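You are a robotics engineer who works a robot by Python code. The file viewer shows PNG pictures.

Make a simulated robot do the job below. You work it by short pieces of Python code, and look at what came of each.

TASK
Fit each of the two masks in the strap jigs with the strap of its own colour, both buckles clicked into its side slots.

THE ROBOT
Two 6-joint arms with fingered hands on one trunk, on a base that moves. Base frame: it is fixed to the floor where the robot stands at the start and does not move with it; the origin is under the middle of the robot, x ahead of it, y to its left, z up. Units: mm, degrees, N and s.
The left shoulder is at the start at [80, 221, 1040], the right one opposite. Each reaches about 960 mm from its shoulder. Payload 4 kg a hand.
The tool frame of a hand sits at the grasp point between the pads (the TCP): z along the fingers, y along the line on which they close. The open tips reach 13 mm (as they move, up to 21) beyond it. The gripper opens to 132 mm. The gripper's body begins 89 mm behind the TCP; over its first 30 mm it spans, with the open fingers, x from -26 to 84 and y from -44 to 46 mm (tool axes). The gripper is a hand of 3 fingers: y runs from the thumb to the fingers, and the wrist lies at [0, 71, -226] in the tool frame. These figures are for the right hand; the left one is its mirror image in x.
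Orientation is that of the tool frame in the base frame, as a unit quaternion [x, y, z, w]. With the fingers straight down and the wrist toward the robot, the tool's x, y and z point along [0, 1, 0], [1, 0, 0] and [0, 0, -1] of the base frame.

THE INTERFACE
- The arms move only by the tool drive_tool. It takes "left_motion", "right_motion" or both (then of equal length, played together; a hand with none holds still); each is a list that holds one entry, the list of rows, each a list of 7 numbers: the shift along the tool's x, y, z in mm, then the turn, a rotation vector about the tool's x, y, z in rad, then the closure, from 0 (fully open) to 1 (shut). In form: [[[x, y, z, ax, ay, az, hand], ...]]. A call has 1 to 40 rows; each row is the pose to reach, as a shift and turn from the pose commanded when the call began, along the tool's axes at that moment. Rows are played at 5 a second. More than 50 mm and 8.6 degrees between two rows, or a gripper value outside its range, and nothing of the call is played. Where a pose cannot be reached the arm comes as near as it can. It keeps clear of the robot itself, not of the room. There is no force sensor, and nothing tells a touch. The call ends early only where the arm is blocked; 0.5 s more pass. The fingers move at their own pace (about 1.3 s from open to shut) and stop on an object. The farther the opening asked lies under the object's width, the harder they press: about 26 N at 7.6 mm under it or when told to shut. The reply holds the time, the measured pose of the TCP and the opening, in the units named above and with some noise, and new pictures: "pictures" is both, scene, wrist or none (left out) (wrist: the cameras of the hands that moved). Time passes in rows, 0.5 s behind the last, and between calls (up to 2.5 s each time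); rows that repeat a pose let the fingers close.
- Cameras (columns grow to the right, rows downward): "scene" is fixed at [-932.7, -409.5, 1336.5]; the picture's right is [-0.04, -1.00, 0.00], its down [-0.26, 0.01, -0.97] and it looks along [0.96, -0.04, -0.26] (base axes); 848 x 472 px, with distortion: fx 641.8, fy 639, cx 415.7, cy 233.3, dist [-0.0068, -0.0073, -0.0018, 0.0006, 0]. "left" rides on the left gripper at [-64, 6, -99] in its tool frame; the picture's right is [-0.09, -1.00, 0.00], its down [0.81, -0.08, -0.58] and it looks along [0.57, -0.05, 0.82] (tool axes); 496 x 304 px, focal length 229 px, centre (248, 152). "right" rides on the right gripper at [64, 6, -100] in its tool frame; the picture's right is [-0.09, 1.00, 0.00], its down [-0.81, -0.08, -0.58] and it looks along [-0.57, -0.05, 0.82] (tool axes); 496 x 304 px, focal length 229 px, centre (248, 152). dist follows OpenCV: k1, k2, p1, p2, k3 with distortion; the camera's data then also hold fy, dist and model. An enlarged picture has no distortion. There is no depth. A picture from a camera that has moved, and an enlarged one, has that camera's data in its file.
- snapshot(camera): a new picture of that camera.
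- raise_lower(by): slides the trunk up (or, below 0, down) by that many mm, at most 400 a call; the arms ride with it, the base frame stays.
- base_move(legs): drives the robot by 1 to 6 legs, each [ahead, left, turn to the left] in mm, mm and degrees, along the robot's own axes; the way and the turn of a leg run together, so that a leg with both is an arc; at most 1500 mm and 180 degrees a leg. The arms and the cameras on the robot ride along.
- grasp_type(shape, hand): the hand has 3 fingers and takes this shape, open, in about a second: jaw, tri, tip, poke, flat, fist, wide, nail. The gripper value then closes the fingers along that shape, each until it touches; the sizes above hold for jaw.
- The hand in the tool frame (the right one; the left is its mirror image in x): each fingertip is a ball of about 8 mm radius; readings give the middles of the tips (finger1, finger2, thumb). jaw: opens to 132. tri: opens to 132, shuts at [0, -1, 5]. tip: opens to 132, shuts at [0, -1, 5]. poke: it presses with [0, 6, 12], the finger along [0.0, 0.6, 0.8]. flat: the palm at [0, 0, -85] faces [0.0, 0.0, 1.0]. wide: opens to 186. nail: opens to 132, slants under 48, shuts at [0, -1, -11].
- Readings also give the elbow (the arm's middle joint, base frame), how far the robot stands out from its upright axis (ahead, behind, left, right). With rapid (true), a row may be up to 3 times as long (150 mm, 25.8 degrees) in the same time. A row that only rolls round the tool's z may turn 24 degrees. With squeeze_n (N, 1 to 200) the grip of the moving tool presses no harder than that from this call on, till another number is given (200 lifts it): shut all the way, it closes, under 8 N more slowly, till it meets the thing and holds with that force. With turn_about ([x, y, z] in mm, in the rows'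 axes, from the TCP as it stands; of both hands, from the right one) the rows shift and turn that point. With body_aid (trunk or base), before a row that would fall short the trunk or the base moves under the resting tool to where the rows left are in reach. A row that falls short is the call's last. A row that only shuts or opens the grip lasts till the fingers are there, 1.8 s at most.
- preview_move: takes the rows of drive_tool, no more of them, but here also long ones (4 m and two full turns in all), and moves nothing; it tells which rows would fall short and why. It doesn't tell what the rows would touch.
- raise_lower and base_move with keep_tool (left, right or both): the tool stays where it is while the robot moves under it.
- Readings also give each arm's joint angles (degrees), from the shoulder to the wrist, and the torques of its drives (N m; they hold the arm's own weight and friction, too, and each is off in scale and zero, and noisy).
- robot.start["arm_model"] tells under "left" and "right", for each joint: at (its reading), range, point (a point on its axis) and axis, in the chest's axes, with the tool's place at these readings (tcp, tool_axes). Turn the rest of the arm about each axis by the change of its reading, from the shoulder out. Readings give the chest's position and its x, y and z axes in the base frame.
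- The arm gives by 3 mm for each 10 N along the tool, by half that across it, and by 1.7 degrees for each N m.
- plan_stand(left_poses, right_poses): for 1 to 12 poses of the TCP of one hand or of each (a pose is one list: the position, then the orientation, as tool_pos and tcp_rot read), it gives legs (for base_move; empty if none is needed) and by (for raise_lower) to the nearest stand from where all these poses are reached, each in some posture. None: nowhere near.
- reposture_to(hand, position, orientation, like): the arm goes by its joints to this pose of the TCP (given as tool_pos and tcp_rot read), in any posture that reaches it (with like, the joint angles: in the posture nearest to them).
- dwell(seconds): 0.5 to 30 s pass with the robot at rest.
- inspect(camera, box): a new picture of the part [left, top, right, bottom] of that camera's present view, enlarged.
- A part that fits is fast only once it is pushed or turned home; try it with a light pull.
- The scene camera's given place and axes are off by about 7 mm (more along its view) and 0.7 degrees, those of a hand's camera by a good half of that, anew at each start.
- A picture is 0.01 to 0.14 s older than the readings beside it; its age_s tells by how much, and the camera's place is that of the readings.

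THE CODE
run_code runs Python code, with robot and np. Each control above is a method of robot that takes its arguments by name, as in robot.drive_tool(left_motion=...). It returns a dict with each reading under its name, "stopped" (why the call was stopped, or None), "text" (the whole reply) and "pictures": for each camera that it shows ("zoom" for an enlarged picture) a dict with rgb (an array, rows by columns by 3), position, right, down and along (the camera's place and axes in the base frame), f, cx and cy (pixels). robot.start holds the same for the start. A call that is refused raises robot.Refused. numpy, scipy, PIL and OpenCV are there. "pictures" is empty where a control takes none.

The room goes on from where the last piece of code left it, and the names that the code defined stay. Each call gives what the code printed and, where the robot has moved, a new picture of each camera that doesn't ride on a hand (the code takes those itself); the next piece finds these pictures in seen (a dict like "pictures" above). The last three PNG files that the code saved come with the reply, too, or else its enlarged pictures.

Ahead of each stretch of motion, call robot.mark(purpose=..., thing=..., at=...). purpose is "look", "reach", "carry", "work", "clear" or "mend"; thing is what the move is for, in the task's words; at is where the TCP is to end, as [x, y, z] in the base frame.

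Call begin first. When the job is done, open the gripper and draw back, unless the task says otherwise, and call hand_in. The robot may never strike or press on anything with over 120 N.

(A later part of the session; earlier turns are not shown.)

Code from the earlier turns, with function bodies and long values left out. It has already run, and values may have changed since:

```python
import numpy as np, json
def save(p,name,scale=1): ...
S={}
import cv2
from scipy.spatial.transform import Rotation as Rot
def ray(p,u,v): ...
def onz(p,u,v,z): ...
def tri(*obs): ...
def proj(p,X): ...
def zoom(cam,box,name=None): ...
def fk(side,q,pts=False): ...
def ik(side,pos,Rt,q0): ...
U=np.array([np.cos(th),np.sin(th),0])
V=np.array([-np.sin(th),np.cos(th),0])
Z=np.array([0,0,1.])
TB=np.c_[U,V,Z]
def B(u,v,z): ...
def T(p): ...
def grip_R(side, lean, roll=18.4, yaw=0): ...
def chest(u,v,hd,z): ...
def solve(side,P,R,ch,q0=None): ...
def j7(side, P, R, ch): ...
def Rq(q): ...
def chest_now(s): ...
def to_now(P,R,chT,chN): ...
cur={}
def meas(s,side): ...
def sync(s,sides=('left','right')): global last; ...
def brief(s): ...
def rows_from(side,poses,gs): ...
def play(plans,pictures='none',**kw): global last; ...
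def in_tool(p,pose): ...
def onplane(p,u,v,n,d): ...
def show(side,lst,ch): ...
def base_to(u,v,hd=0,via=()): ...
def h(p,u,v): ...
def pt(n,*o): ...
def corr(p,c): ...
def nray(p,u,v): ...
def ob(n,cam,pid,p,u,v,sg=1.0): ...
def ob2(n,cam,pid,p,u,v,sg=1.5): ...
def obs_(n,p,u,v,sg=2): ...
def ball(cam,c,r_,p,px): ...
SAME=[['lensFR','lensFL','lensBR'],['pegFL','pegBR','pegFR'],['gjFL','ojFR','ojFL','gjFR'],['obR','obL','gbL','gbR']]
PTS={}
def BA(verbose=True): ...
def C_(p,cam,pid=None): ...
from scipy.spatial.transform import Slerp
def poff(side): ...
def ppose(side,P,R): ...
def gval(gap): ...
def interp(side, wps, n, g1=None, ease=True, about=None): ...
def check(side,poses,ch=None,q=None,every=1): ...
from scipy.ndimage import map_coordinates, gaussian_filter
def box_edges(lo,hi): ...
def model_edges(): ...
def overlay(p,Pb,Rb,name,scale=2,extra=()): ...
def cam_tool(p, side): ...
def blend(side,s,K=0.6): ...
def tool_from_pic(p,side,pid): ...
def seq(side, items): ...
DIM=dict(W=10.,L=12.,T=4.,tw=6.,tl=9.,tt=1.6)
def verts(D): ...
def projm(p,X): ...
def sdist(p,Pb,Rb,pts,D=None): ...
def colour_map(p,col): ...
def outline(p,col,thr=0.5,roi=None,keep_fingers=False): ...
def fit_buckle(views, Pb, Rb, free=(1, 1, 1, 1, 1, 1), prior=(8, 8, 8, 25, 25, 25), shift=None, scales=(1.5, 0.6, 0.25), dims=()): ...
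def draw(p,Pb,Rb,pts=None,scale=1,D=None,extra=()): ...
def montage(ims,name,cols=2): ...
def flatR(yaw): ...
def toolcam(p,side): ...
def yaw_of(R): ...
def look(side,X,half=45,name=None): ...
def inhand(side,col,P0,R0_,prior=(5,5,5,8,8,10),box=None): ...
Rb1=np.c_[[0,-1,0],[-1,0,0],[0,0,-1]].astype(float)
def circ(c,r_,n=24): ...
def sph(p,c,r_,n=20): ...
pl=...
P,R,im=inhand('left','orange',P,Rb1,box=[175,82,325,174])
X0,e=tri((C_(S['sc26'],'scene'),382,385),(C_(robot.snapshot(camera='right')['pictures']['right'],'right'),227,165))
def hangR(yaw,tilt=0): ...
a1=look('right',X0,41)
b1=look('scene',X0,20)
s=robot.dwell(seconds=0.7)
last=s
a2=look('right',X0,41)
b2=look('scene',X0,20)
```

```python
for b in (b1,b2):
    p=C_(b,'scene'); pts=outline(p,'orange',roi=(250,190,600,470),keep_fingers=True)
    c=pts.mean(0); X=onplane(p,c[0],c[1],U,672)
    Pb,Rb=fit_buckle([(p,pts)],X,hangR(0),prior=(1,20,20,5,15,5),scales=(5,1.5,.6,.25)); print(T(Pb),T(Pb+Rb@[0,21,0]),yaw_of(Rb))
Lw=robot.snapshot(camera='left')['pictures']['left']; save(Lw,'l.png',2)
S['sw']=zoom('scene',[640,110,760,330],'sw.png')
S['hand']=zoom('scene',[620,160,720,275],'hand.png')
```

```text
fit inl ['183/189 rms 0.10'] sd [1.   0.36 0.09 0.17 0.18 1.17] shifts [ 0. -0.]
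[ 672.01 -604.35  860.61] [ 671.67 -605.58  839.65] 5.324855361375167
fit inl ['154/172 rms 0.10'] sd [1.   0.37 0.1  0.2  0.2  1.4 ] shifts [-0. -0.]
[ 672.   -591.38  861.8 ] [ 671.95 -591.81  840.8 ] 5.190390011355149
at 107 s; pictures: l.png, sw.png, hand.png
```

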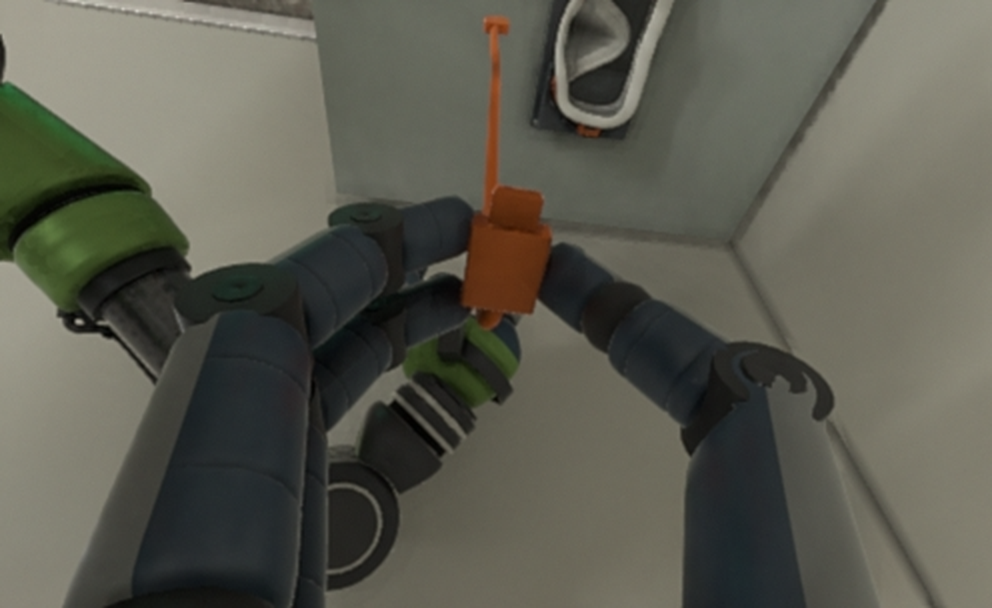

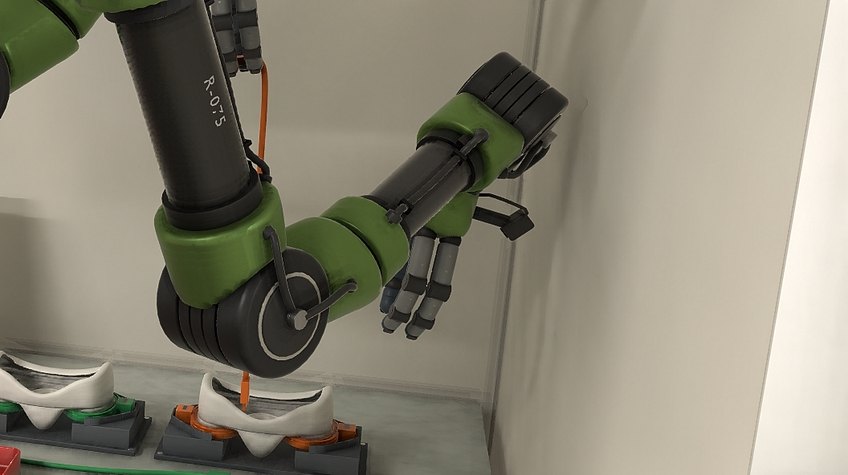

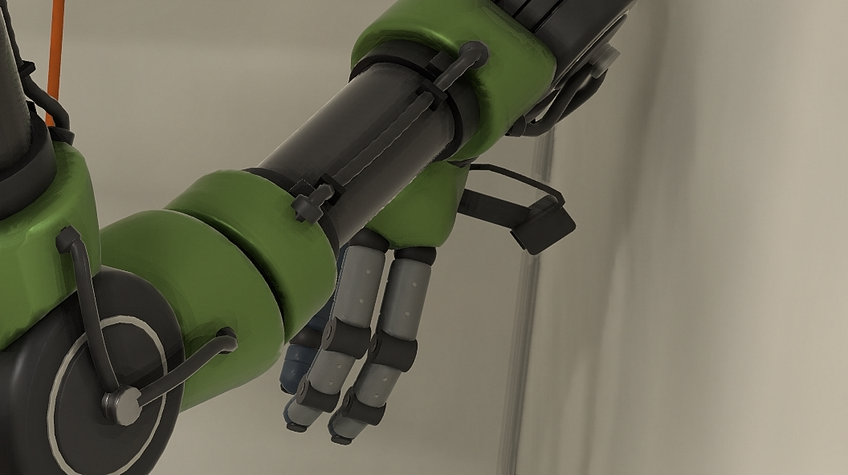

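```python
p=C_(S['sw'],'scene'); lw=C_(Lw,'left')
def hline(p,u,v):
    o,d=ray(p,u,v); return T(o)[:2],T(d)[:2]/np.linalg.norm(T(d)[:2])
o1,d1=hline(p,506,280); o2,d2=hline(lw,850/2,452/2); t=np.linalg.solve(np.c_[d1,-d2],o2-o1); print('corner',o1+t[0]*d1)
c,Rc=chest_now(last); _,_,Pj=fk('right',last['right_joint angles'],True); Wc=T(c+Rc@Pj[5]); print('wrist',Wc,'edge',T(onplane(p,569,103,U,Wc[0])),'cam',T(onplane(p,534,226,U,690)))
print('table edge',T(onz(lw,735/2,240/2,749.5)),T(onz(lw,337/2,192/2,749.5)))
print(last['stands out'])
```

```text
corner [1064.16 -858.4 ]
wrist [ 599.29 -804.52 1174.76] edge [ 599.29 -856.04 1180.9 ] cam [ 690.   -848.29 1051.95]
table edge [1055.87 -842.53  749.5 ] [ 487.41 -848.59  749.5 ]
[594.0, 290.0, 319.0, 561.0]
at 107 s; pictures: none, as the robot has not moved
```

```python
p0=cur['left'][0]; RL=grip_R('left',-10,0,0); z0=p0[2]-90.6
A_=B(620,-566,z0+6)
n1=11
posL,_=interp('left',[(A_,RL)],n1,about=[0,0,0])
zs=[4.5,3.3,2.2,1.2,.3,-.5,-1.2,-1.6,-1.6,-1.6,-1.1,-.5,.1,.7,1.4,2.2,3.2,4.2]
posL+=[(B(620,-566,z0+z),RL) for z in zs]
N=len(posL)
plR=interp('right',[ppose('right',B(635,-690,880),grip_R('right',-19,15,0)),ppose('right',B(619,-640,792),grip_R('right',-22,17,0))],N,gval(42)); check('right',plR[0]); check('left',posL)
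robot.mark(purpose='reach',thing='orange strap, hanging buckle',at=plR[0][-1][0].tolist())
s=play({'left':(posL,[1.]*N),'right':plR},squeeze_n=12); brief(s); blend('left',s,.5); blend('right',s,.6)
X0=B(620,-597,775)
def two(X0,col,R0_,side='right',half=45,name='ov.png',prior=(15,15,15,12,15,12),shift=(1.,1.5),scene=True):
    a=look(side,X0,half); vs=[C_(a,side)]
    if scene: vs.append(C_(look('scene',X0,20),'scene'))
    views=[]
    for p in vs:
        pts=outline(p,col,keep_fingers=(p is not vs[0])); k=p['f']/((X0-p['position'])@p['along'])
        pts=pts[np.linalg.norm(pts-proj(p,X0+R0_@[0,4,0]),axis=1)<30*k]; views.append((p,pts))
    Pb,Rb=fit_buckle(views,X0,R0_,prior=prior,shift=list(shift[:len(views)]),scales=(8,4,1.5,.6,.25))
    print('buckle',T(Pb),'tip',T(Pb+Rb@[0,21,0]),'yaw',round(yaw_of(Rb),1),'L',TB.T@Rb[:,1])
    montage([draw(p,Pb+sh,Rb,pts) for (p,pts),sh in zip(views,fit_buckle.shifts)],name)
    return Pb,Rb,vs
Pb,Rb,vs=two(X0,'orange',hangR(0),half=60)
```

```text
right q min [ 34.   2.  90.  40. -94. 131.   0.] max [ 37.  17. 101.  48. -77. 147.   0.] end [ 34.   2.  90.  48. -77. 131.   0.]
left q min [ -54.   39.   86.  -27. -103. -137.    0.] max [ -50.   51.   94.  -27.  -99. -134.    0.] end [ -54.   39.   94.  -27.  -99. -135.    0.]
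left err [ 1.56 -1.38  0.3 ] 0.3 deg
right err [-0.56 -0.08  0.66] 0.24 deg
left uvz [ 621.56 -567.38 1114.7 ] gap 16.9 q [-54.0, 39.4, 0.0, 93.9, -26.8, -99.4, -134.3] tips [[-12.1, 14.4, 4.0], [12.2, 15.0, 4.7], [0.5, -16.8, 2.6]]
right uvz [ 620.19 -647.01  794.5 ] gap 42.3 q [34.2, 1.4, 0.0, 90.6, 48.3, -77.0, 131.2] tips [[12.1, 28.6, 4.5], [-11.3, 29.0, 5.4], [-0.1, -30.0, 4.1]]
t 113.4 stopped None base [31.5, -340.1, -21.6] chest [29.8, -341.8, 1395.6]
fit inl ['152/196 rms 0.16', '92/246 rms 0.17'] sd [0.97 0.76 0.64 0.3  0.54 0.24] shifts [ 0.48  0.02  4.28 -2.81]
buckle [ 617.92 -588.    773.16] tip [ 617.82 -588.39  752.16] yaw 3.4 L [-0.   -0.02 -1.  ]
at 113 s; pictures: scene, ov.png
```

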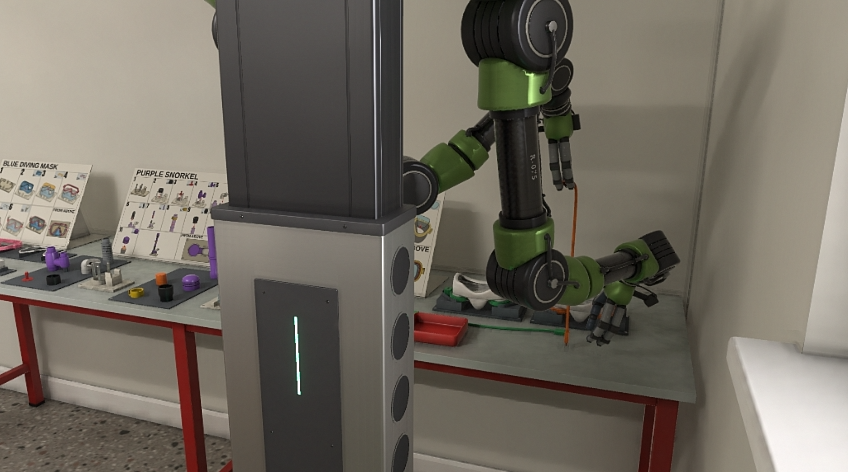

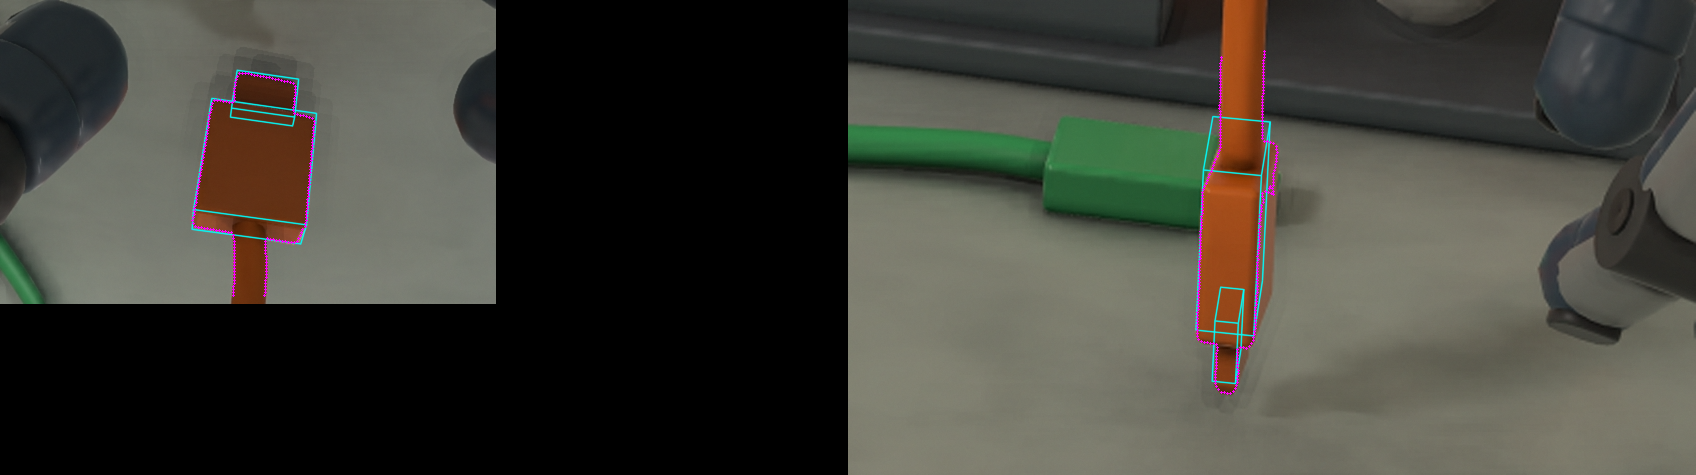

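```python
def one(p,col,X0,R0_,prior,thr=.5,kf=True,rad=30):
    pts=outline(p,col,thr=thr,keep_fingers=kf); k=p['f']/((X0-p['position'])@p['along'])
    pts=pts[np.linalg.norm(pts-proj(p,X0+R0_@[0,4,0]),axis=1)<rad*k]
    Pb,Rb=fit_buckle([(p,pts)],X0,R0_,prior=prior,scales=(8,4,1.5,.6,.25))
    print('   buckle',T(Pb),'yaw',round(yaw_of(Rb),1),'L',TB.T@Rb[:,1]); return Pb,Rb,draw(p,Pb,Rb,pts)
ims=[]
for i in range(3):
    b=look('scene',X0,20); a=look('right',X0,60); print(last['time_s'],b['age_s'],a['age_s'])
    ims.append(one(C_(b,'scene'),'orange',B(618,-593,773),hangR(0),(1,20,20,5,15,8),thr=.35)[2])
    one(C_(a,'right'),'orange',B(618,-593,773),hangR(0),(20,20,20,10,15,8))
    if i<2: last=robot.dwell(seconds=0.5 if i==0 else 0.8)
montage(ims,'ov.png')
```

```text
113.4 0.031 0.02
fit inl ['181/229 rms 0.12'] sd [1.   0.45 0.1  0.21 0.22 1.41] shifts [ 0. -0.]
   buckle [ 618.04 -592.63  774.81] yaw -0.7 L [ 0.04 -0.01 -1.  ]
fit inl ['158/196 rms 0.09'] sd [0.08 0.41 0.72 0.82 0.98 0.29] shifts [-0.  0.]
   buckle [ 617.31 -585.84  771.97] yaw -1.0 L [ 0.   -0.05 -1.  ]
113.9 0.044 0.032
fit inl ['180/228 rms 0.12'] sd [1.   0.45 0.1  0.21 0.22 1.45] shifts [-0. -0.]
   buckle [ 618.05 -592.7   774.9 ] yaw -0.6 L [ 0.05 -0.01 -1.  ]
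fit inl ['158/196 rms 0.09'] sd [0.08 0.4  0.72 0.82 0.98 0.29] shifts [-0.  0.]
   buckle [ 617.33 -585.88  771.95] yaw -1.1 L [ 0.   -0.05 -1.  ]
114.7 0.014 0.036
fit inl ['180/229 rms 0.11'] sd [1.   0.45 0.1  0.2  0.22 1.43] shifts [ 0. -0.]
   buckle [ 618.04 -592.69  774.86] yaw -0.6 L [ 0.04 -0.01 -1.  ]
fit inl ['157/197 rms 0.08'] sd [0.09 0.41 0.72 0.82 1.01 0.29] shifts [-0.  0.]
   buckle [ 617.37 -585.65  771.84] yaw -1.1 L [ 0.   -0.05 -1.  ]
at 115 s; pictures: scene, ov.png
```

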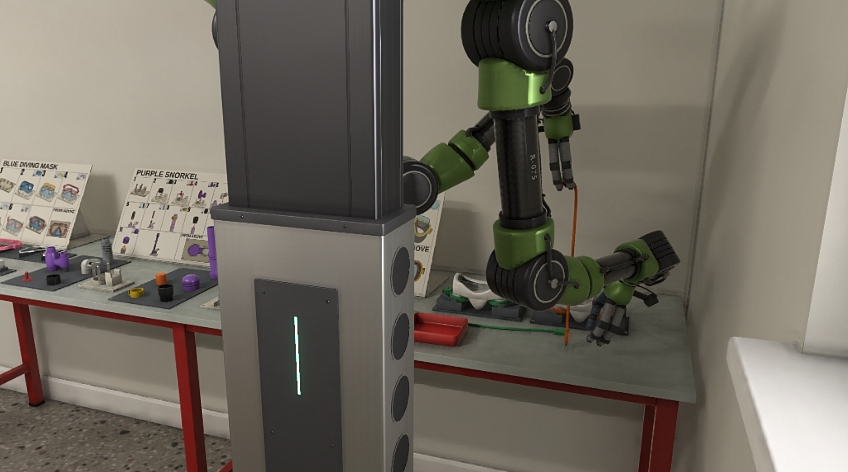

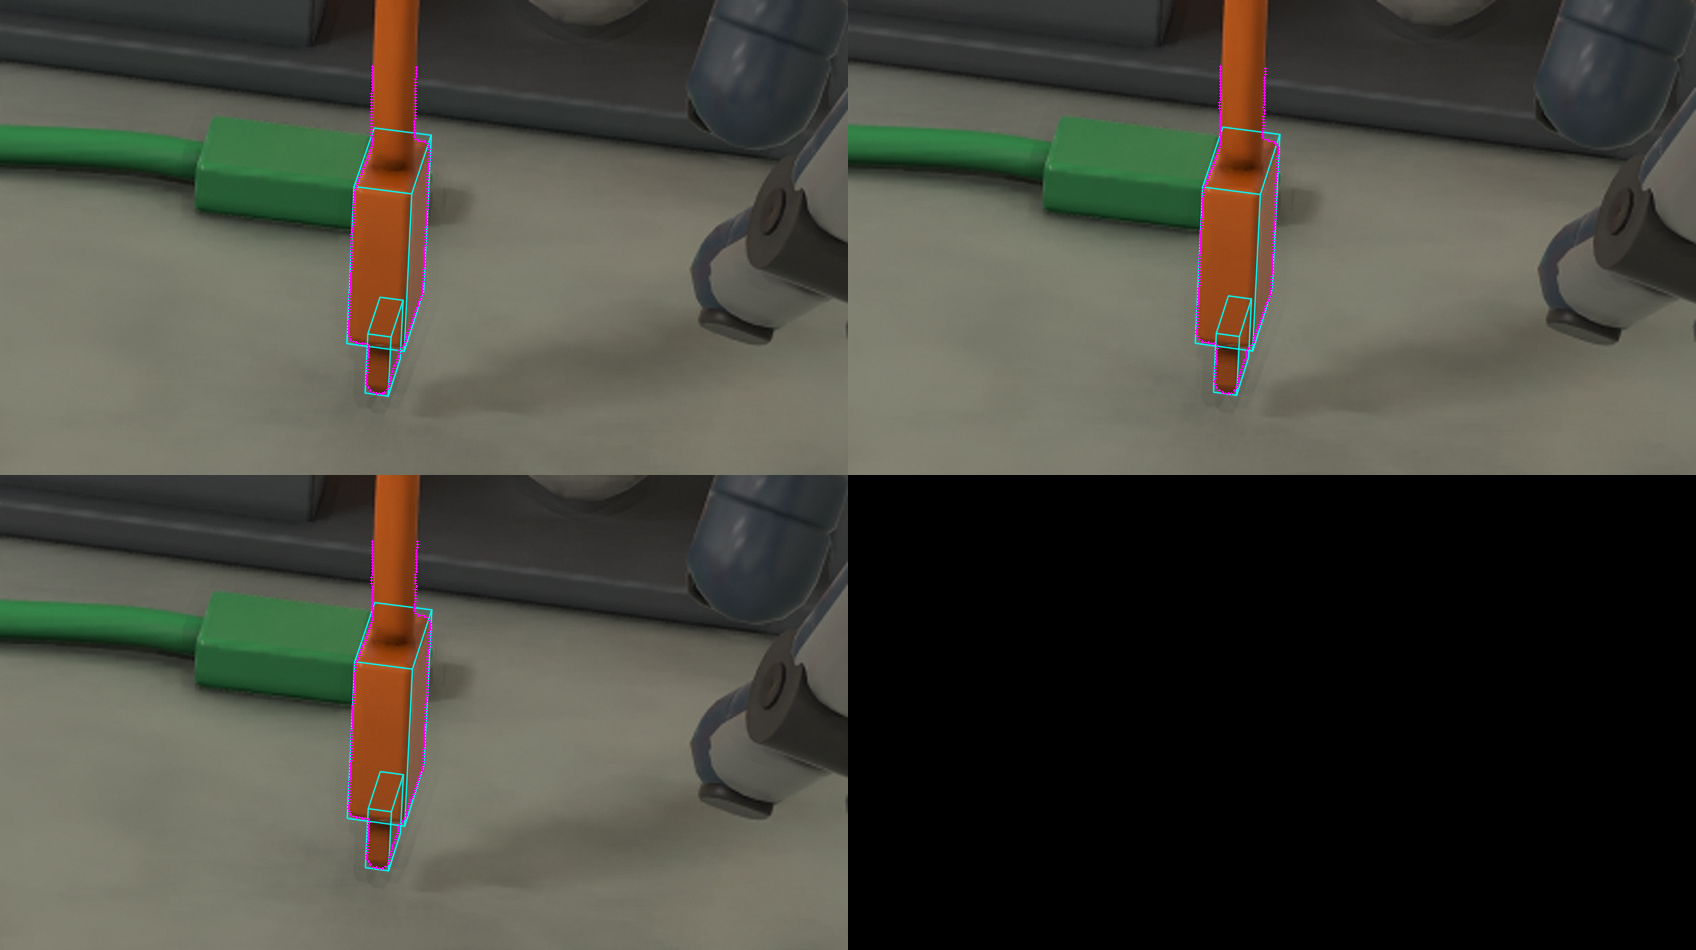

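```python
_outline0=outline
def outline(p,col,thr=0.4,roi=None,keep_fingers=False,w=4):
    m=colour_map(p,col); mk=(m>thr).astype(np.uint8)
    mk=cv2.morphologyEx(mk,cv2.MORPH_OPEN,np.ones((3,3),np.uint8))
    cs,_=cv2.findContours(mk,cv2.RETR_LIST,cv2.CHAIN_APPROX_NONE)
    ms=gaussian_filter(mk.astype(float),2.5); gy,gx=np.gradient(ms); im=gaussian_filter(np.asarray(p['rgb'],float),(.5,.5,0)); H,W_=mk.shape; P=[]
    ch=im[...,0]-im[...,1] if col=='orange' else im[...,1]-im[...,0]
    t=np.arange(-w-2,w+2.01,.25)
    for c in cs:
        if len(c)<40: continue
        for x,y in c[::3,0]:
            if x<8 or y<8 or x>W_-9 or y>H-9: continue
            n=-np.array([gx[y,x],gy[y,x]]); n/=np.linalg.norm(n)+1e-9
            o=np.array([x,y])+7*n; c_=im[int(round(o[1])),int(round(o[0]))]
            if not keep_fingers and c_[2]>c_[1]-1 and c_.max()<135: continue
            pr=map_coordinates(ch,[y+t*n[1],x+t*n[0]],order=1); g=-np.gradient(pr); g=np.clip(g-0.35*g.max(),0,None)
            if g.sum()<1e-6 or pr.max()-pr.min()<10: continue
            P.append(np.array([x,y])+0.5+n*(g@t)/g.sum())
    P=np.array(P).reshape(-1,2)
    if roi is not None: P=P[(P[:,0]>roi[0])&(P[:,0]<roi[2])&(P[:,1]>roi[1])&(P[:,1]<roi[3])]
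    return P
X0=B(618,-592.7,774.8); ims=[]
for p,X,R in [(C_(b,'scene'),X0,hangR(-.6)),(C_(b1,'scene'),B(672,-604.3,860.6),hangR(5))]:
    pts=outline(p,'orange',keep_fingers=True); pts=pts[np.linalg.norm(pts-proj(p,X+R@[0,4,0]),axis=1)<25*7]
    Pq,Rq_,D=fit_buckle([(p,pts)],X,R,prior=(1,20,20,1,15,2),dims=('L','T','tl','tt')); print({k:round(float(v),2) for k,v in D.items()}); ims.append(draw(p,Pq,Rq_,pts,D=D))
vs=[C_(a,'right'),C_(b,'scene')]; views=[]
for p in vs:
    pts=outline(p,'orange',keep_fingers=True); k=p['f']/((X0-p['position'])@p['along']); views.append((p,pts[np.linalg.norm(pts-proj(p,X0+hangR(0)@[0,4,0]),axis=1)<25*k]))
Pq,Rq_,D=fit_buckle(views,X0,hangR(-.6),prior=(10,20,20,5,15,8),shift=[1.5,1.5],dims=('W','L','T','tw','tl','tt')); print(T(Pq),{k:round(float(v),2) for k,v in D.items()})
ims+=[draw(p,Pq+sh,Rq_,pts,D=D) for (p,pts),sh in zip(views,fit_buckle.shifts)]
montage(ims,'ov.png')
```

```text
fit inl ['171/212 rms 0.08'] sd [1.   0.45 0.11 0.25 0.49 1.31] shifts [-0.  0.]
{'W': 10.1, 'L': 11.97, 'T': 3.88, 'tw': 6.15, 'tl': 9.22, 'tt': 1.45}
fit inl ['190/208 rms 0.10'] sd [1.   0.36 0.03 0.17 0.46 1.95] shifts [-0. -0.]
{'W': 10.1, 'L': 12.99, 'T': 4.04, 'tw': 6.15, 'tl': 9.27, 'tt': 1.51}
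fit inl ['158/187 rms 0.04', '173/214 rms 0.07'] sd [1.43 1.08 0.96 0.22 0.43 0.21] shifts [-0.27  0.65  0.83  0.3 ]
[ 617.76 -591.95  774.85] {'W': 9.86, 'L': 11.78, 'T': 3.89, 'tw': 5.97, 'tl': 9.07, 'tt': 1.45}
at 115 s; pictures: ov.png
```

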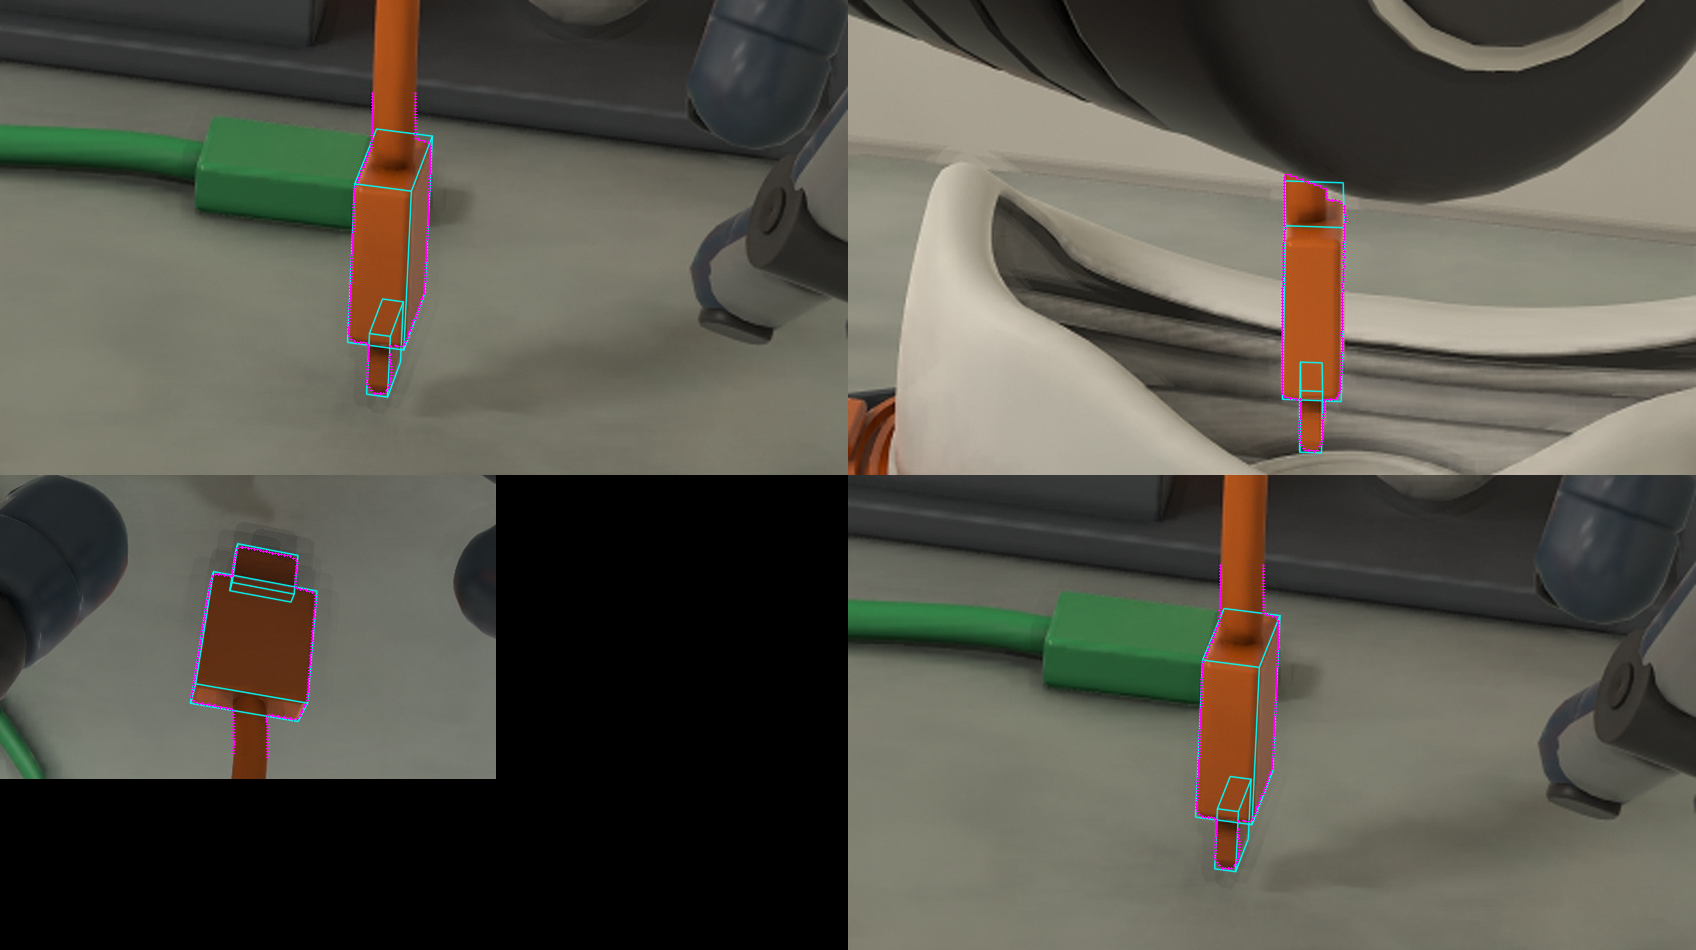

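```python
DIM.update(W=9.88,L=11.82,T=3.9,tw=5.97,tl=9.07,tt=1.45)
pt_,Rt_=tool_from_pic(a,'right',None); print(T(pt_),T(cur['right'][0]))
cur['right']=((pt_+cur['right'][0])/2,cur['right'][1])
Pp=B(617.8,-592.3,777.8); RR=grip_R('right',-22,20,-0.6)
pl=interp('right',[ppose('right',Pp+B(0,-12,5),RR),ppose('right',Pp,RR)],9,gval(34))
robot.mark(purpose='reach',thing='orange strap, hanging buckle',at=pl[0][-1][0].tolist())
s=play({'right':pl}); blend('right',s,.4); print(s['right_fingertips'])
def tips_overlay(p,side,pose=None):
    pt_,Rt_=pose or cur[side]; ex=[]
    for t,r_ in zip(np.array(last[side+'_fingertips']),(8,8,9)): ex+=sph(p,pt_+Rt_@t,r_)
    return ex
b=look('scene',X0,20); a=look('right',X0,75)
pa=toolcam(a,'right'); pt_,Rt_=cur['right']
pts=outline(pa,'orange'); Ph,Rh=fit_buckle([(pa,pts)],Rt_.T@(X0-pt_),Rt_.T@hangR(-.6),prior=(8,8,8,4,4,6))
print('in tool',Ph,'pinch in buckle frame',Rh.T@(poff('right')-Ph))
montage([draw(pa,Ph,Rh,pts),draw(C_(b,'scene'),None,None,extra=tips_overlay(C_(b,'scene'),'right'))],'ov.png')
```

```text
[ 620.36 -646.87  793.39] [ 620.42 -646.98  794.23]
right err [0.02 0.51 0.33] 0.18 deg
[[11.8, 25.3, 5.7], [-12.1, 24.7, 5.0], [0.5, -25.3, 4.1]]
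fit inl ['167/205 rms 0.08'] sd [0.09 0.29 0.42 0.55 0.85 0.28] shifts [0. 0.]
in tool [-6.86  0.47  7.56] pinch in buckle frame [ 0.76 -2.71 -1.91]
at 117 s; pictures: scene, ov.png
```

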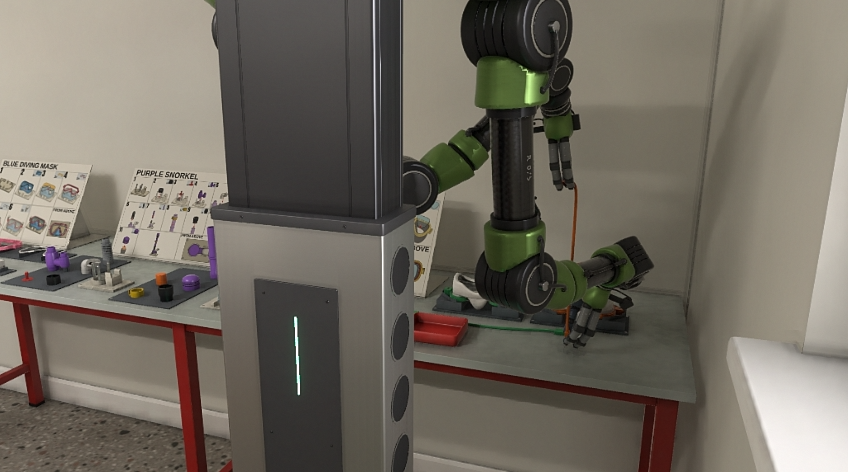

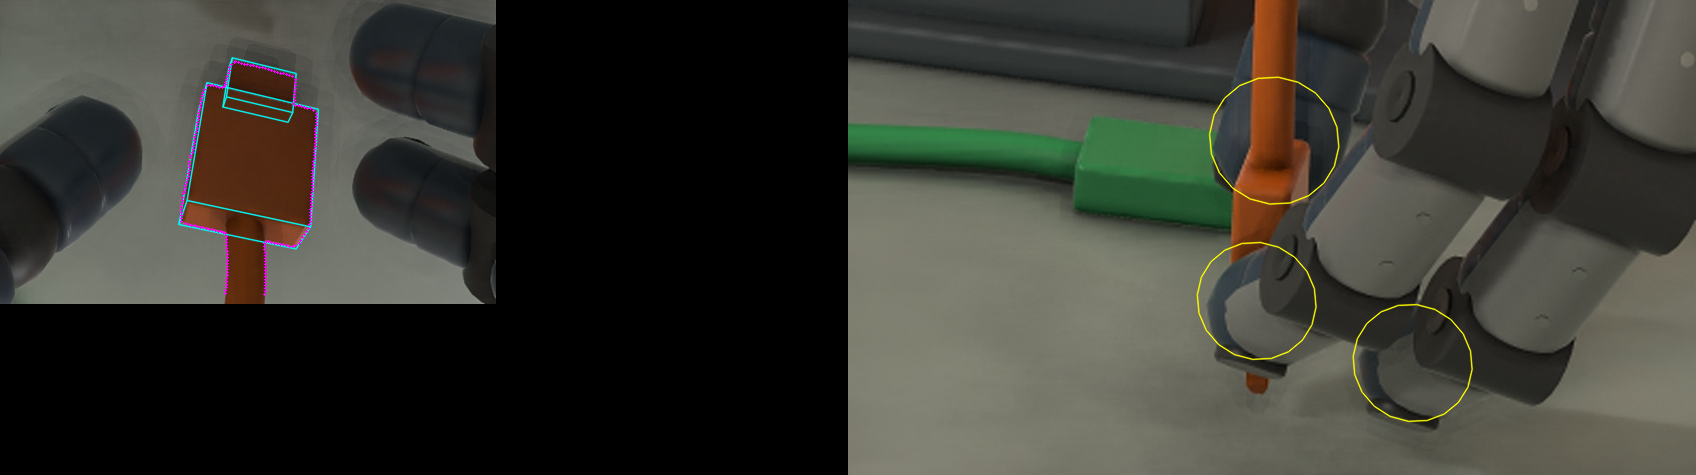

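```python
p0,R0_=cur['right']; t=p0+B(-.5,1.4,0)
s=play({'right':([(t,R0_)]*4,[gval(28),gval(23),1.,1.])},squeeze_n=10); print(s['right_finger_gap'],s['right_fingertips'],s['left_finger_gap'])
b=look('scene',X0,20); a=look('right',X0,75)
pa=toolcam(a,'right'); pts=outline(pa,'orange'); Ph,Rh=fit_buckle([(pa,pts)],Ph,Rh,prior=(5,5,5,8,8,8))
tips=np.array(s['right_fingertips']); print('in tool',Ph,'tips in buckle frame',(tips-Ph)@Rh)
pt_,Rt_=cur['right']; print('yaw',yaw_of(Rt_@Rh),'L',TB.T@(Rt_@Rh)[:,1])
montage([draw(pa,Ph,Rh,pts),draw(C_(b,'scene'),pt_+Rt_@Ph,Rt_@Rh,extra=tips_overlay(C_(b,'scene'),'right'))],'ov.png')
```

```text
right err [ 0.02 -0.11  0.2 ] 0.11 deg
11.8 [[12.1, 2.7, 3.1], [-11.4, 15.5, 5.1], [0.4, -13.4, 2.8]] 16.9
fit inl ['41/88 rms 0.09'] sd [0.36 0.74 1.25 4.18 2.96 1.65] shifts [ 0. -0.]
in tool [-6.83  2.62  7.33] tips in buckle frame [[  7.55   3.71 -17.47]
 [-13.46  -2.57  -2.01]
 [ 17.84  -2.86  -1.75]]
yaw -4.716334765615989 L [ 0.04 -0.04 -1.  ]
at 120 s; pictures: scene, ov.png
```

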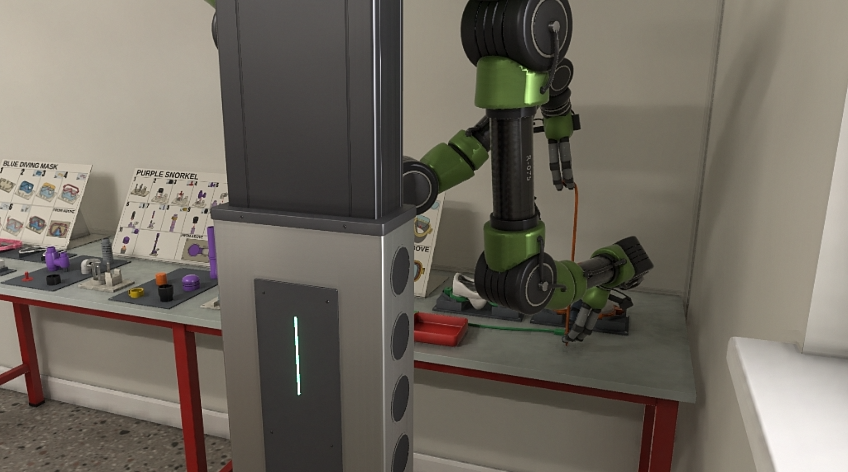

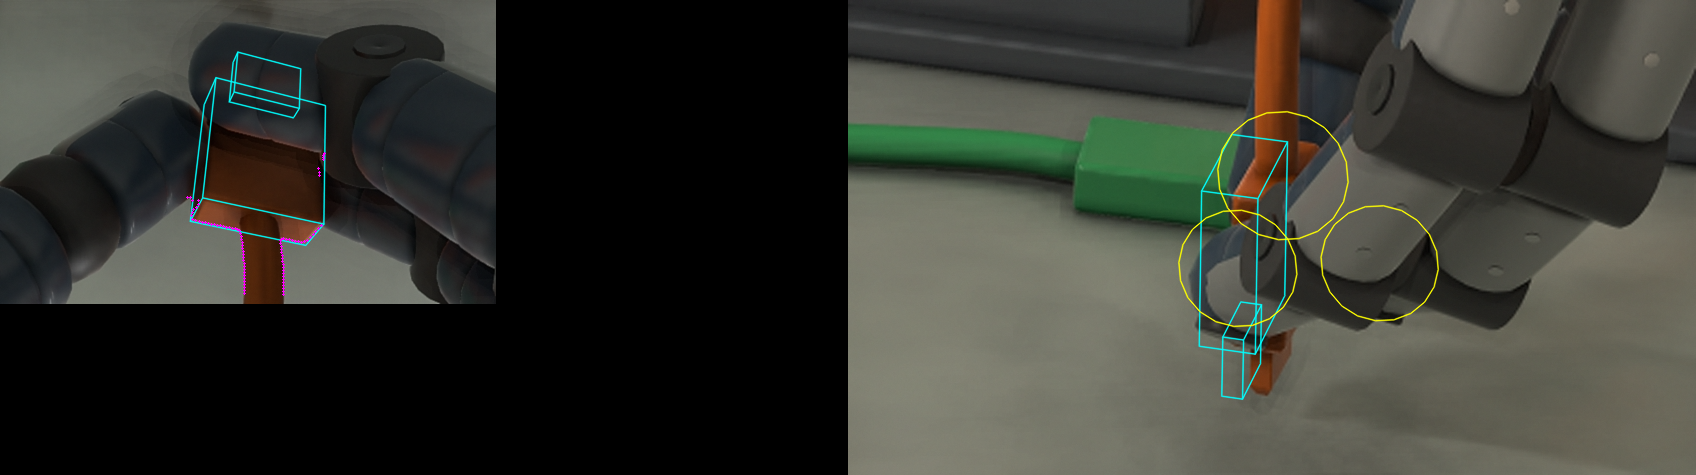

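```python
b=look('scene',B(618,-592,772),12); pb=C_(b,'scene'); print(pb['f'])
paw=C_(a,'right')
views=[(paw,outline(paw,'orange')),(pb,outline(pb,'orange',thr=.3,keep_fingers=True))]
Pb,Rb=fit_buckle(views,B(616,-593,775),hangR(-8),prior=(4,4,4,8,12,8),shift=[1.,1.],scales=(2,1,.5,.25))
print(T(Pb),yaw_of(Rb),TB.T@Rb[:,1]); 
montage([draw(p,Pb+sh,Rb,pts) for (p,pts),sh in zip(views,fit_buckle.shifts)]+[a['rgb'],b['rgb']],'ov.png')
```

```text
9951.5
fit inl ['41/88 rms 0.09', '75/198 rms 0.11'] sd [0.92 0.73 0.7  0.25 0.54 0.51] shifts [-0.18  0.68  0.63  0.42]
[ 615.69 -593.14  775.48] -6.967251787122694 [ 0.07 -0.03 -1.  ]
at 120 s; pictures: ov.png
```

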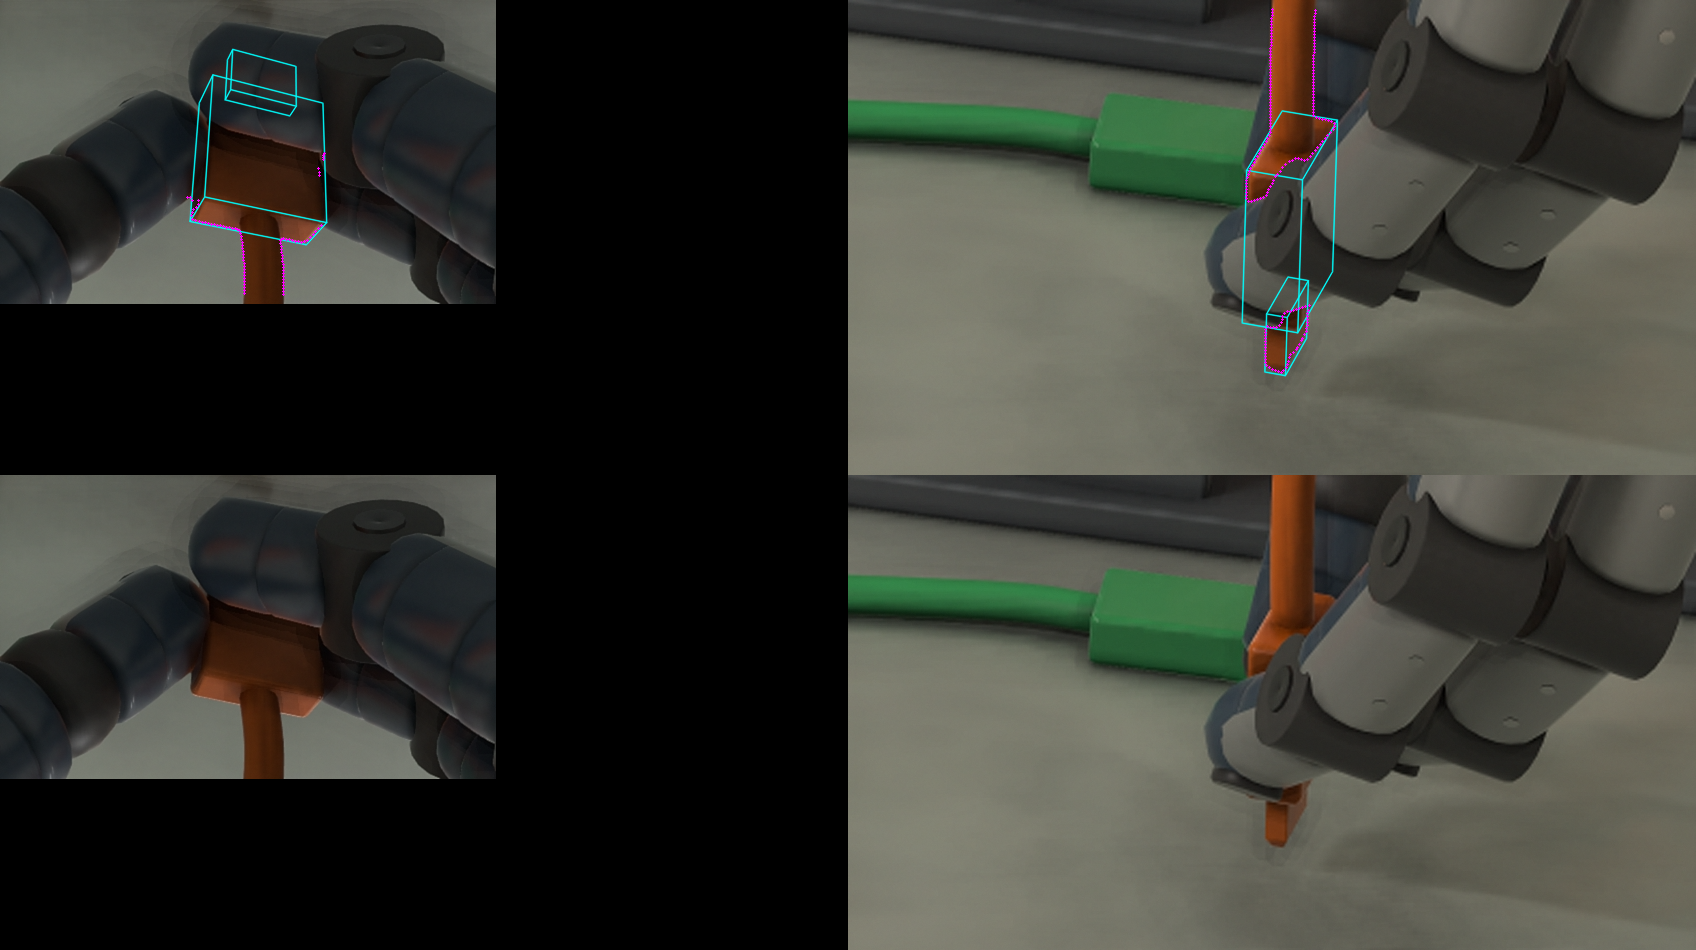

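```python
ob('oR','right','R9',S['oRs'],247.3,158.5,1.5); obs_('oR',S['os'],422,260.5,2)
obs_('oL',S['c'],199,198); obs_('gR',S['b'],655,259)
SAME.append(['gL','oR','oL','gR'])
import io,contextlib
def qBA():
    f=io.StringIO()
    with contextlib.redirect_stdout(f): BA(False)
    print([l for l in f.getvalue().split('\n') if l.startswith(('res','cost'))])
qBA()
for k in ['gL','gR','oL','oR']: print(k,T(PTS[k]))
p=C_(S['oRs'],'right','R9'); Cs=np.array([T(onz(p,u,v,PTS['oR'][2])) for u,v in [(202,137),(286,149),(292,180),(209,168)]]); print(Cs)
d=Cs[0]+Cs[3]-Cs[1]-Cs[2]; print('slot yaw',np.degrees(np.arctan2(d[1],d[0])))
pt_,Rt_=tool_from_pic(a,'right',None)
HB=(Rt_.T@(Pb+fit_buckle.shifts[0]-pt_),Rt_.T@Rb); print('in tool',HB[0])
def hand_for(HB,tip,Rw):
    Rt=Rw@HB[1].T; return tip-Rw@np.array([0,20.9,0])-Rt@HB[0],Rt
def slotR(yaw=.6,tilt=0,pitch=0): return Rot.from_rotvec(U*np.radians(tilt)).as_matrix()@Rot.from_rotvec(V*np.radians(pitch)).as_matrix()@hangR(yaw)
c,Rc=chest_now(last)
for tilt in [0,-3,-5]:
    Rw=slotR(.6,tilt); p_,R_=hand_for(HB,PTS['oR'],Rw)
    q,e=ik('right',Rc.T@(p_-c),Rc.T@R_,last['right_joint angles']); print(tilt,TB.T@Rw[:,1],q.round(),e,'wrist',T(c+Rc@fk('right',q,True)[2][5]),'cam',T(p_+R_@[84,6,-100]))
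```

```text
["cost 19.93259867400974 {'scene': array([ 1.74, -2.15,  5.74,  0.8 , -0.73, -0.47]), 'left': array([-0.09,  2.16, -0.68,  0.05, -0.36,  0.59]), 'right': array([ 1.2 ,  3.93,  2.58,  0.34, -0.26,  0.06])}"]
gL [ 785.53 -271.09  792.74]
gR [ 788.63 -447.59  792.72]
oL [ 787.91 -515.92  792.72]
oR [ 790.43 -692.98  792.7 ]
[[ 797.7  -695.67  792.7 ]
 [ 783.07 -695.66  792.7 ]
 [ 783.16 -690.15  792.7 ]
 [ 797.86 -690.22  792.7 ]]
slot yaw -0.1616175854198772
in tool [-5.38  2.54  5.5 ]
0 [ 0.  0. -1.] [ 28.  43.   0.  32.  51. -71. 118.] 6.197279571190824e-12 wrist [ 757.96 -815.02 1018.85] cam [ 836.66 -808.07  874.83]
-3 [ 0.   -0.05 -1.  ] [ 27.  40.   0.  38.  48. -71. 121.] 7.142783798979404e-13 wrist [ 757.97 -803.02 1024.92] cam [ 836.66 -803.61  880.74]
-5 [ 0.   -0.09 -1.  ] [ 26.  38.   0.  41.  45. -71. 122.] 3.6109195108712747e-13 wrist [ 757.97 -794.85 1028.62] cam [ 836.66 -800.47  884.54]
at 120 s; pictures: none, as the robot has not moved
```

```python
blend('right',last,.3)
SL=PTS['oR'].copy(); Rw=slotR(.3,-4)
tipoff=HB[0]+HB[1]@np.array([0,20.9,0])
wps=[hand_for(HB,B(635,-630,815),slotR(-3,-3,-2)),hand_for(HB,B(730,-692,828),Rw),hand_for(HB,SL+B(-6,-2,20),Rw),hand_for(HB,SL+B(0,-1.5,11),Rw)]
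N=22; plR=interp('right',wps,N,about=tipoff); check('right',plR[0])
pL0,RL0=cur['left']; off0=pL0-(cur['right'][0]+cur['right'][1]@HB[0]); off1=B(-15,58,324); print(T(off0))
slL=Slerp([0,1],Rot.from_matrix([RL0,grip_R('left',-22,0,0)])); posL=[]
for i,(p_,R_) in enumerate(plR[0]):
    x=min(1,(i+1)/10); xz=min(1,(i+1)/4); o=off0+(off1-off0)*x; o[2]=off0[2]+(off1[2]-off0[2])*(0.4*xz+0.6*x)
    posL.append((p_+R_@HB[0]+o,slL(x).as_matrix()))
check('left',posL)
c,Rc=chest_now(last); q=np.array(last['right_joint angles']); wv=[]
for p_,R_ in plR[0]:
    q,e=ik('right',Rc.T@(p_-c),Rc.T@R_,q); wv.append(T(c+Rc@fk('right',q,True)[2][5])[1])
print('wrist v min',min(wv))
```

```text
right q min [ 27.  -1.  43.  44. -86. 124.   0.] max [ 31.  38.  95.  48. -72. 136.   0.] end [ 27.  38.  43.  46. -72. 124.   0.]
[  5.65  24.92 338.23]
left q min [ -53.   39.   58.  -26. -100. -134.    0.] max [ -44.   59.   98.  -15.  -75. -129.    0.] end [ -44.   59.   58.  -15.  -75. -129.    0.]
wrist v min -801.2309258745531
at 120 s; pictures: none, as the robot has not moved
```

```python
robot.mark(purpose='carry',thing='orange strap, buckle to the orange mask\'s right slot',at=plR[0][-1][0].tolist())
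s=play({'left':(posL,[1.]*N),'right':(plR[0],[1.]*N)},squeeze_n=10); brief(s); print(s['stands out']); blend('right',s,.4); blend('left',s,.5)
b=look('scene',SL+[0,0,15],20); a=look('right',SL+[0,0,18],75)
def slot_lines(c,yaw=.3,hw=7.3,ht=2.8):
    R=flatR(yaw); Pp=[c+R@np.array(x) for x in [(hw,ht,0),(hw,-ht,0),(-hw,-ht,0),(-hw,ht,0),(hw,ht,0)]]; return list(zip(Pp[:-1],Pp[1:]))
pt_,Rt_=tool_from_pic(a,'right',None); pc,Rc_=cur['right']
montage([draw(C_(a,'right'),pt_+Rt_@HB[0],Rt_@HB[1],extra=slot_lines(SL)),draw(C_(b,'scene'),pc+Rc_@HB[0],Rc_@HB[1],extra=slot_lines(SL)),a['rgb'],b['rgb']],'ov.png')
```

```text
left err [ 0.45 -0.02 -0.15] 0.15 deg
right err [ 0.49  0.99 -1.  ] 0.14 deg
left uvz [ 775.88 -635.04 1148.4 ] gap 16.4 q [-44.3, 58.5, 0.0, 59.4, -15.0, -75.4, -129.0] tips [[-12.1, 14.4, 4.0], [12.1, 13.4, 5.4], [0.7, -16.5, 3.9]]
right uvz [ 796.06 -697.26  827.  ] gap 11.5 q [26.8, 37.2, 0.0, 45.6, 45.7, -73.0, 124.4] tips [[12.8, 0.4, 2.1], [-11.4, 15.5, 5.1], [0.4, -13.4, 2.8]]
t 125.0 stopped None base [31.5, -340.1, -21.5] chest [31.0, -343.0, 1397.1]
[713.0, 290.0, 319.0, 557.0]
at 125 s; pictures: scene, ov.png
```

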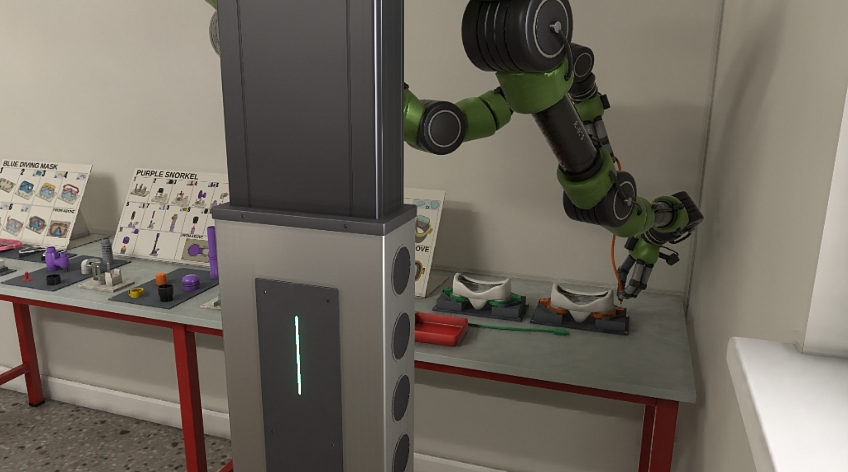

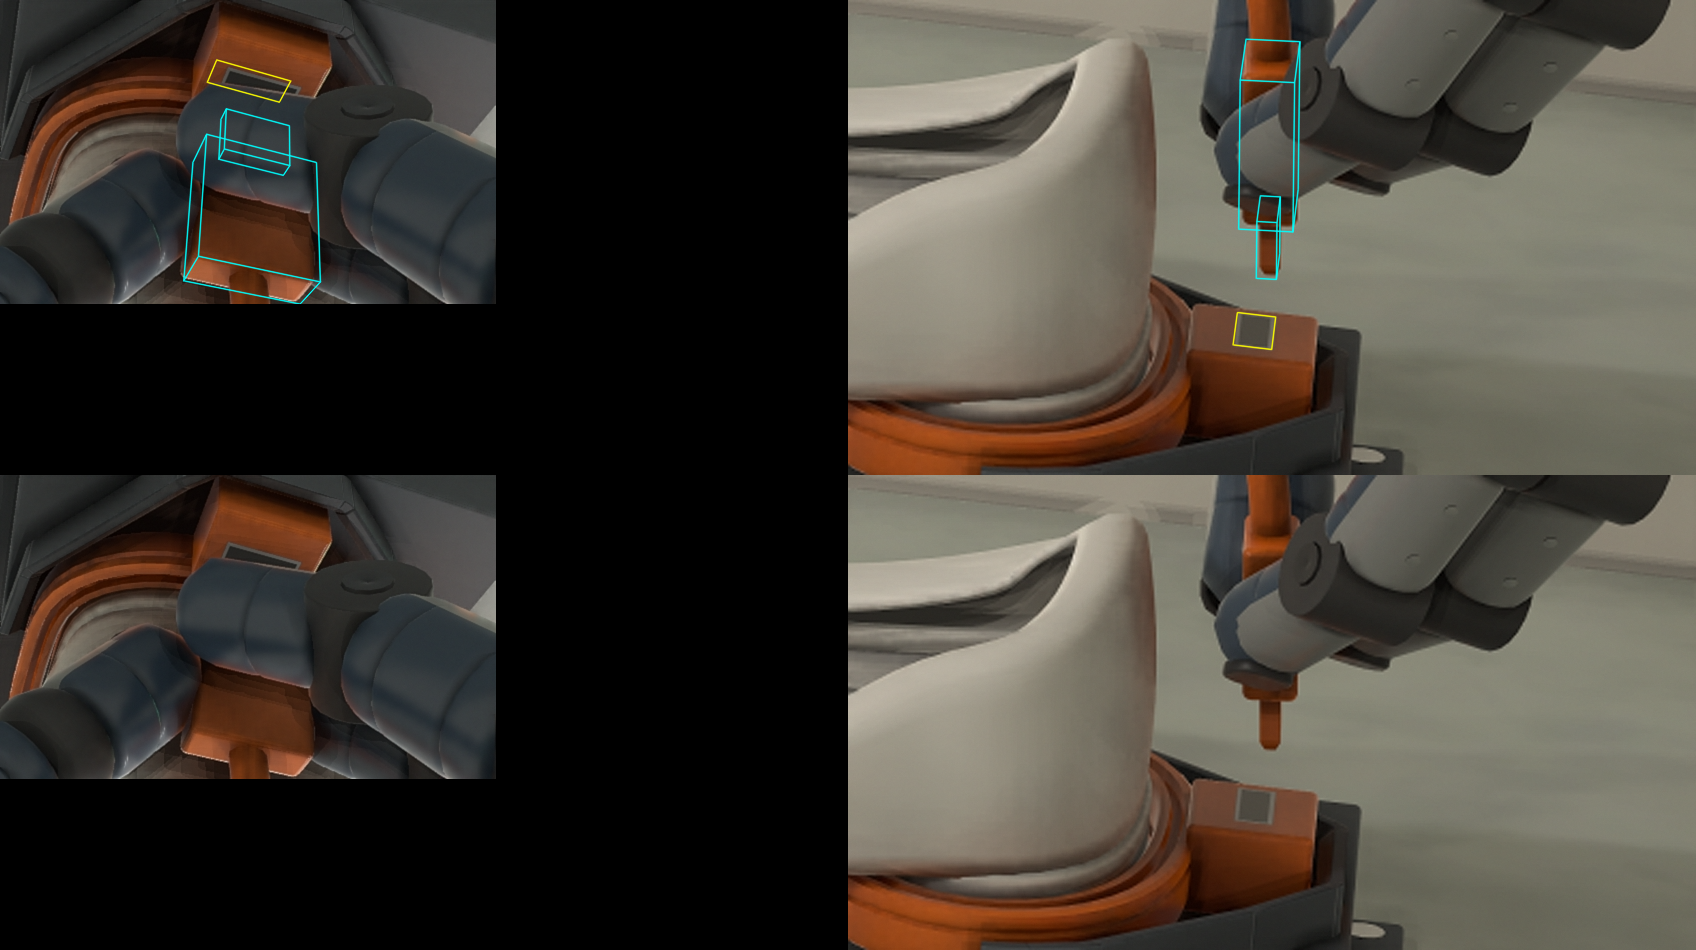

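```python
a1=look('right',SL+B(-1.5,0,0),41); a2=look('right',pt_+Rt_@(HB[0]+HB[1]@[0,-10,0]),41)
def grid(p,scale=2,step=50):
    im=cv2.resize(np.ascontiguousarray(p['rgb']).astype(np.uint8),None,fx=scale,fy=scale,interpolation=cv2.INTER_CUBIC)
    im=np.clip((im/255.)**0.7*255,0,255).astype(np.uint8)
    return im
montage([grid(a1)],'ov.png',1); montage([grid(a2)],'ov2.png',1)
```

```text
at 125 s; pictures: ov.png, ov2.png
```

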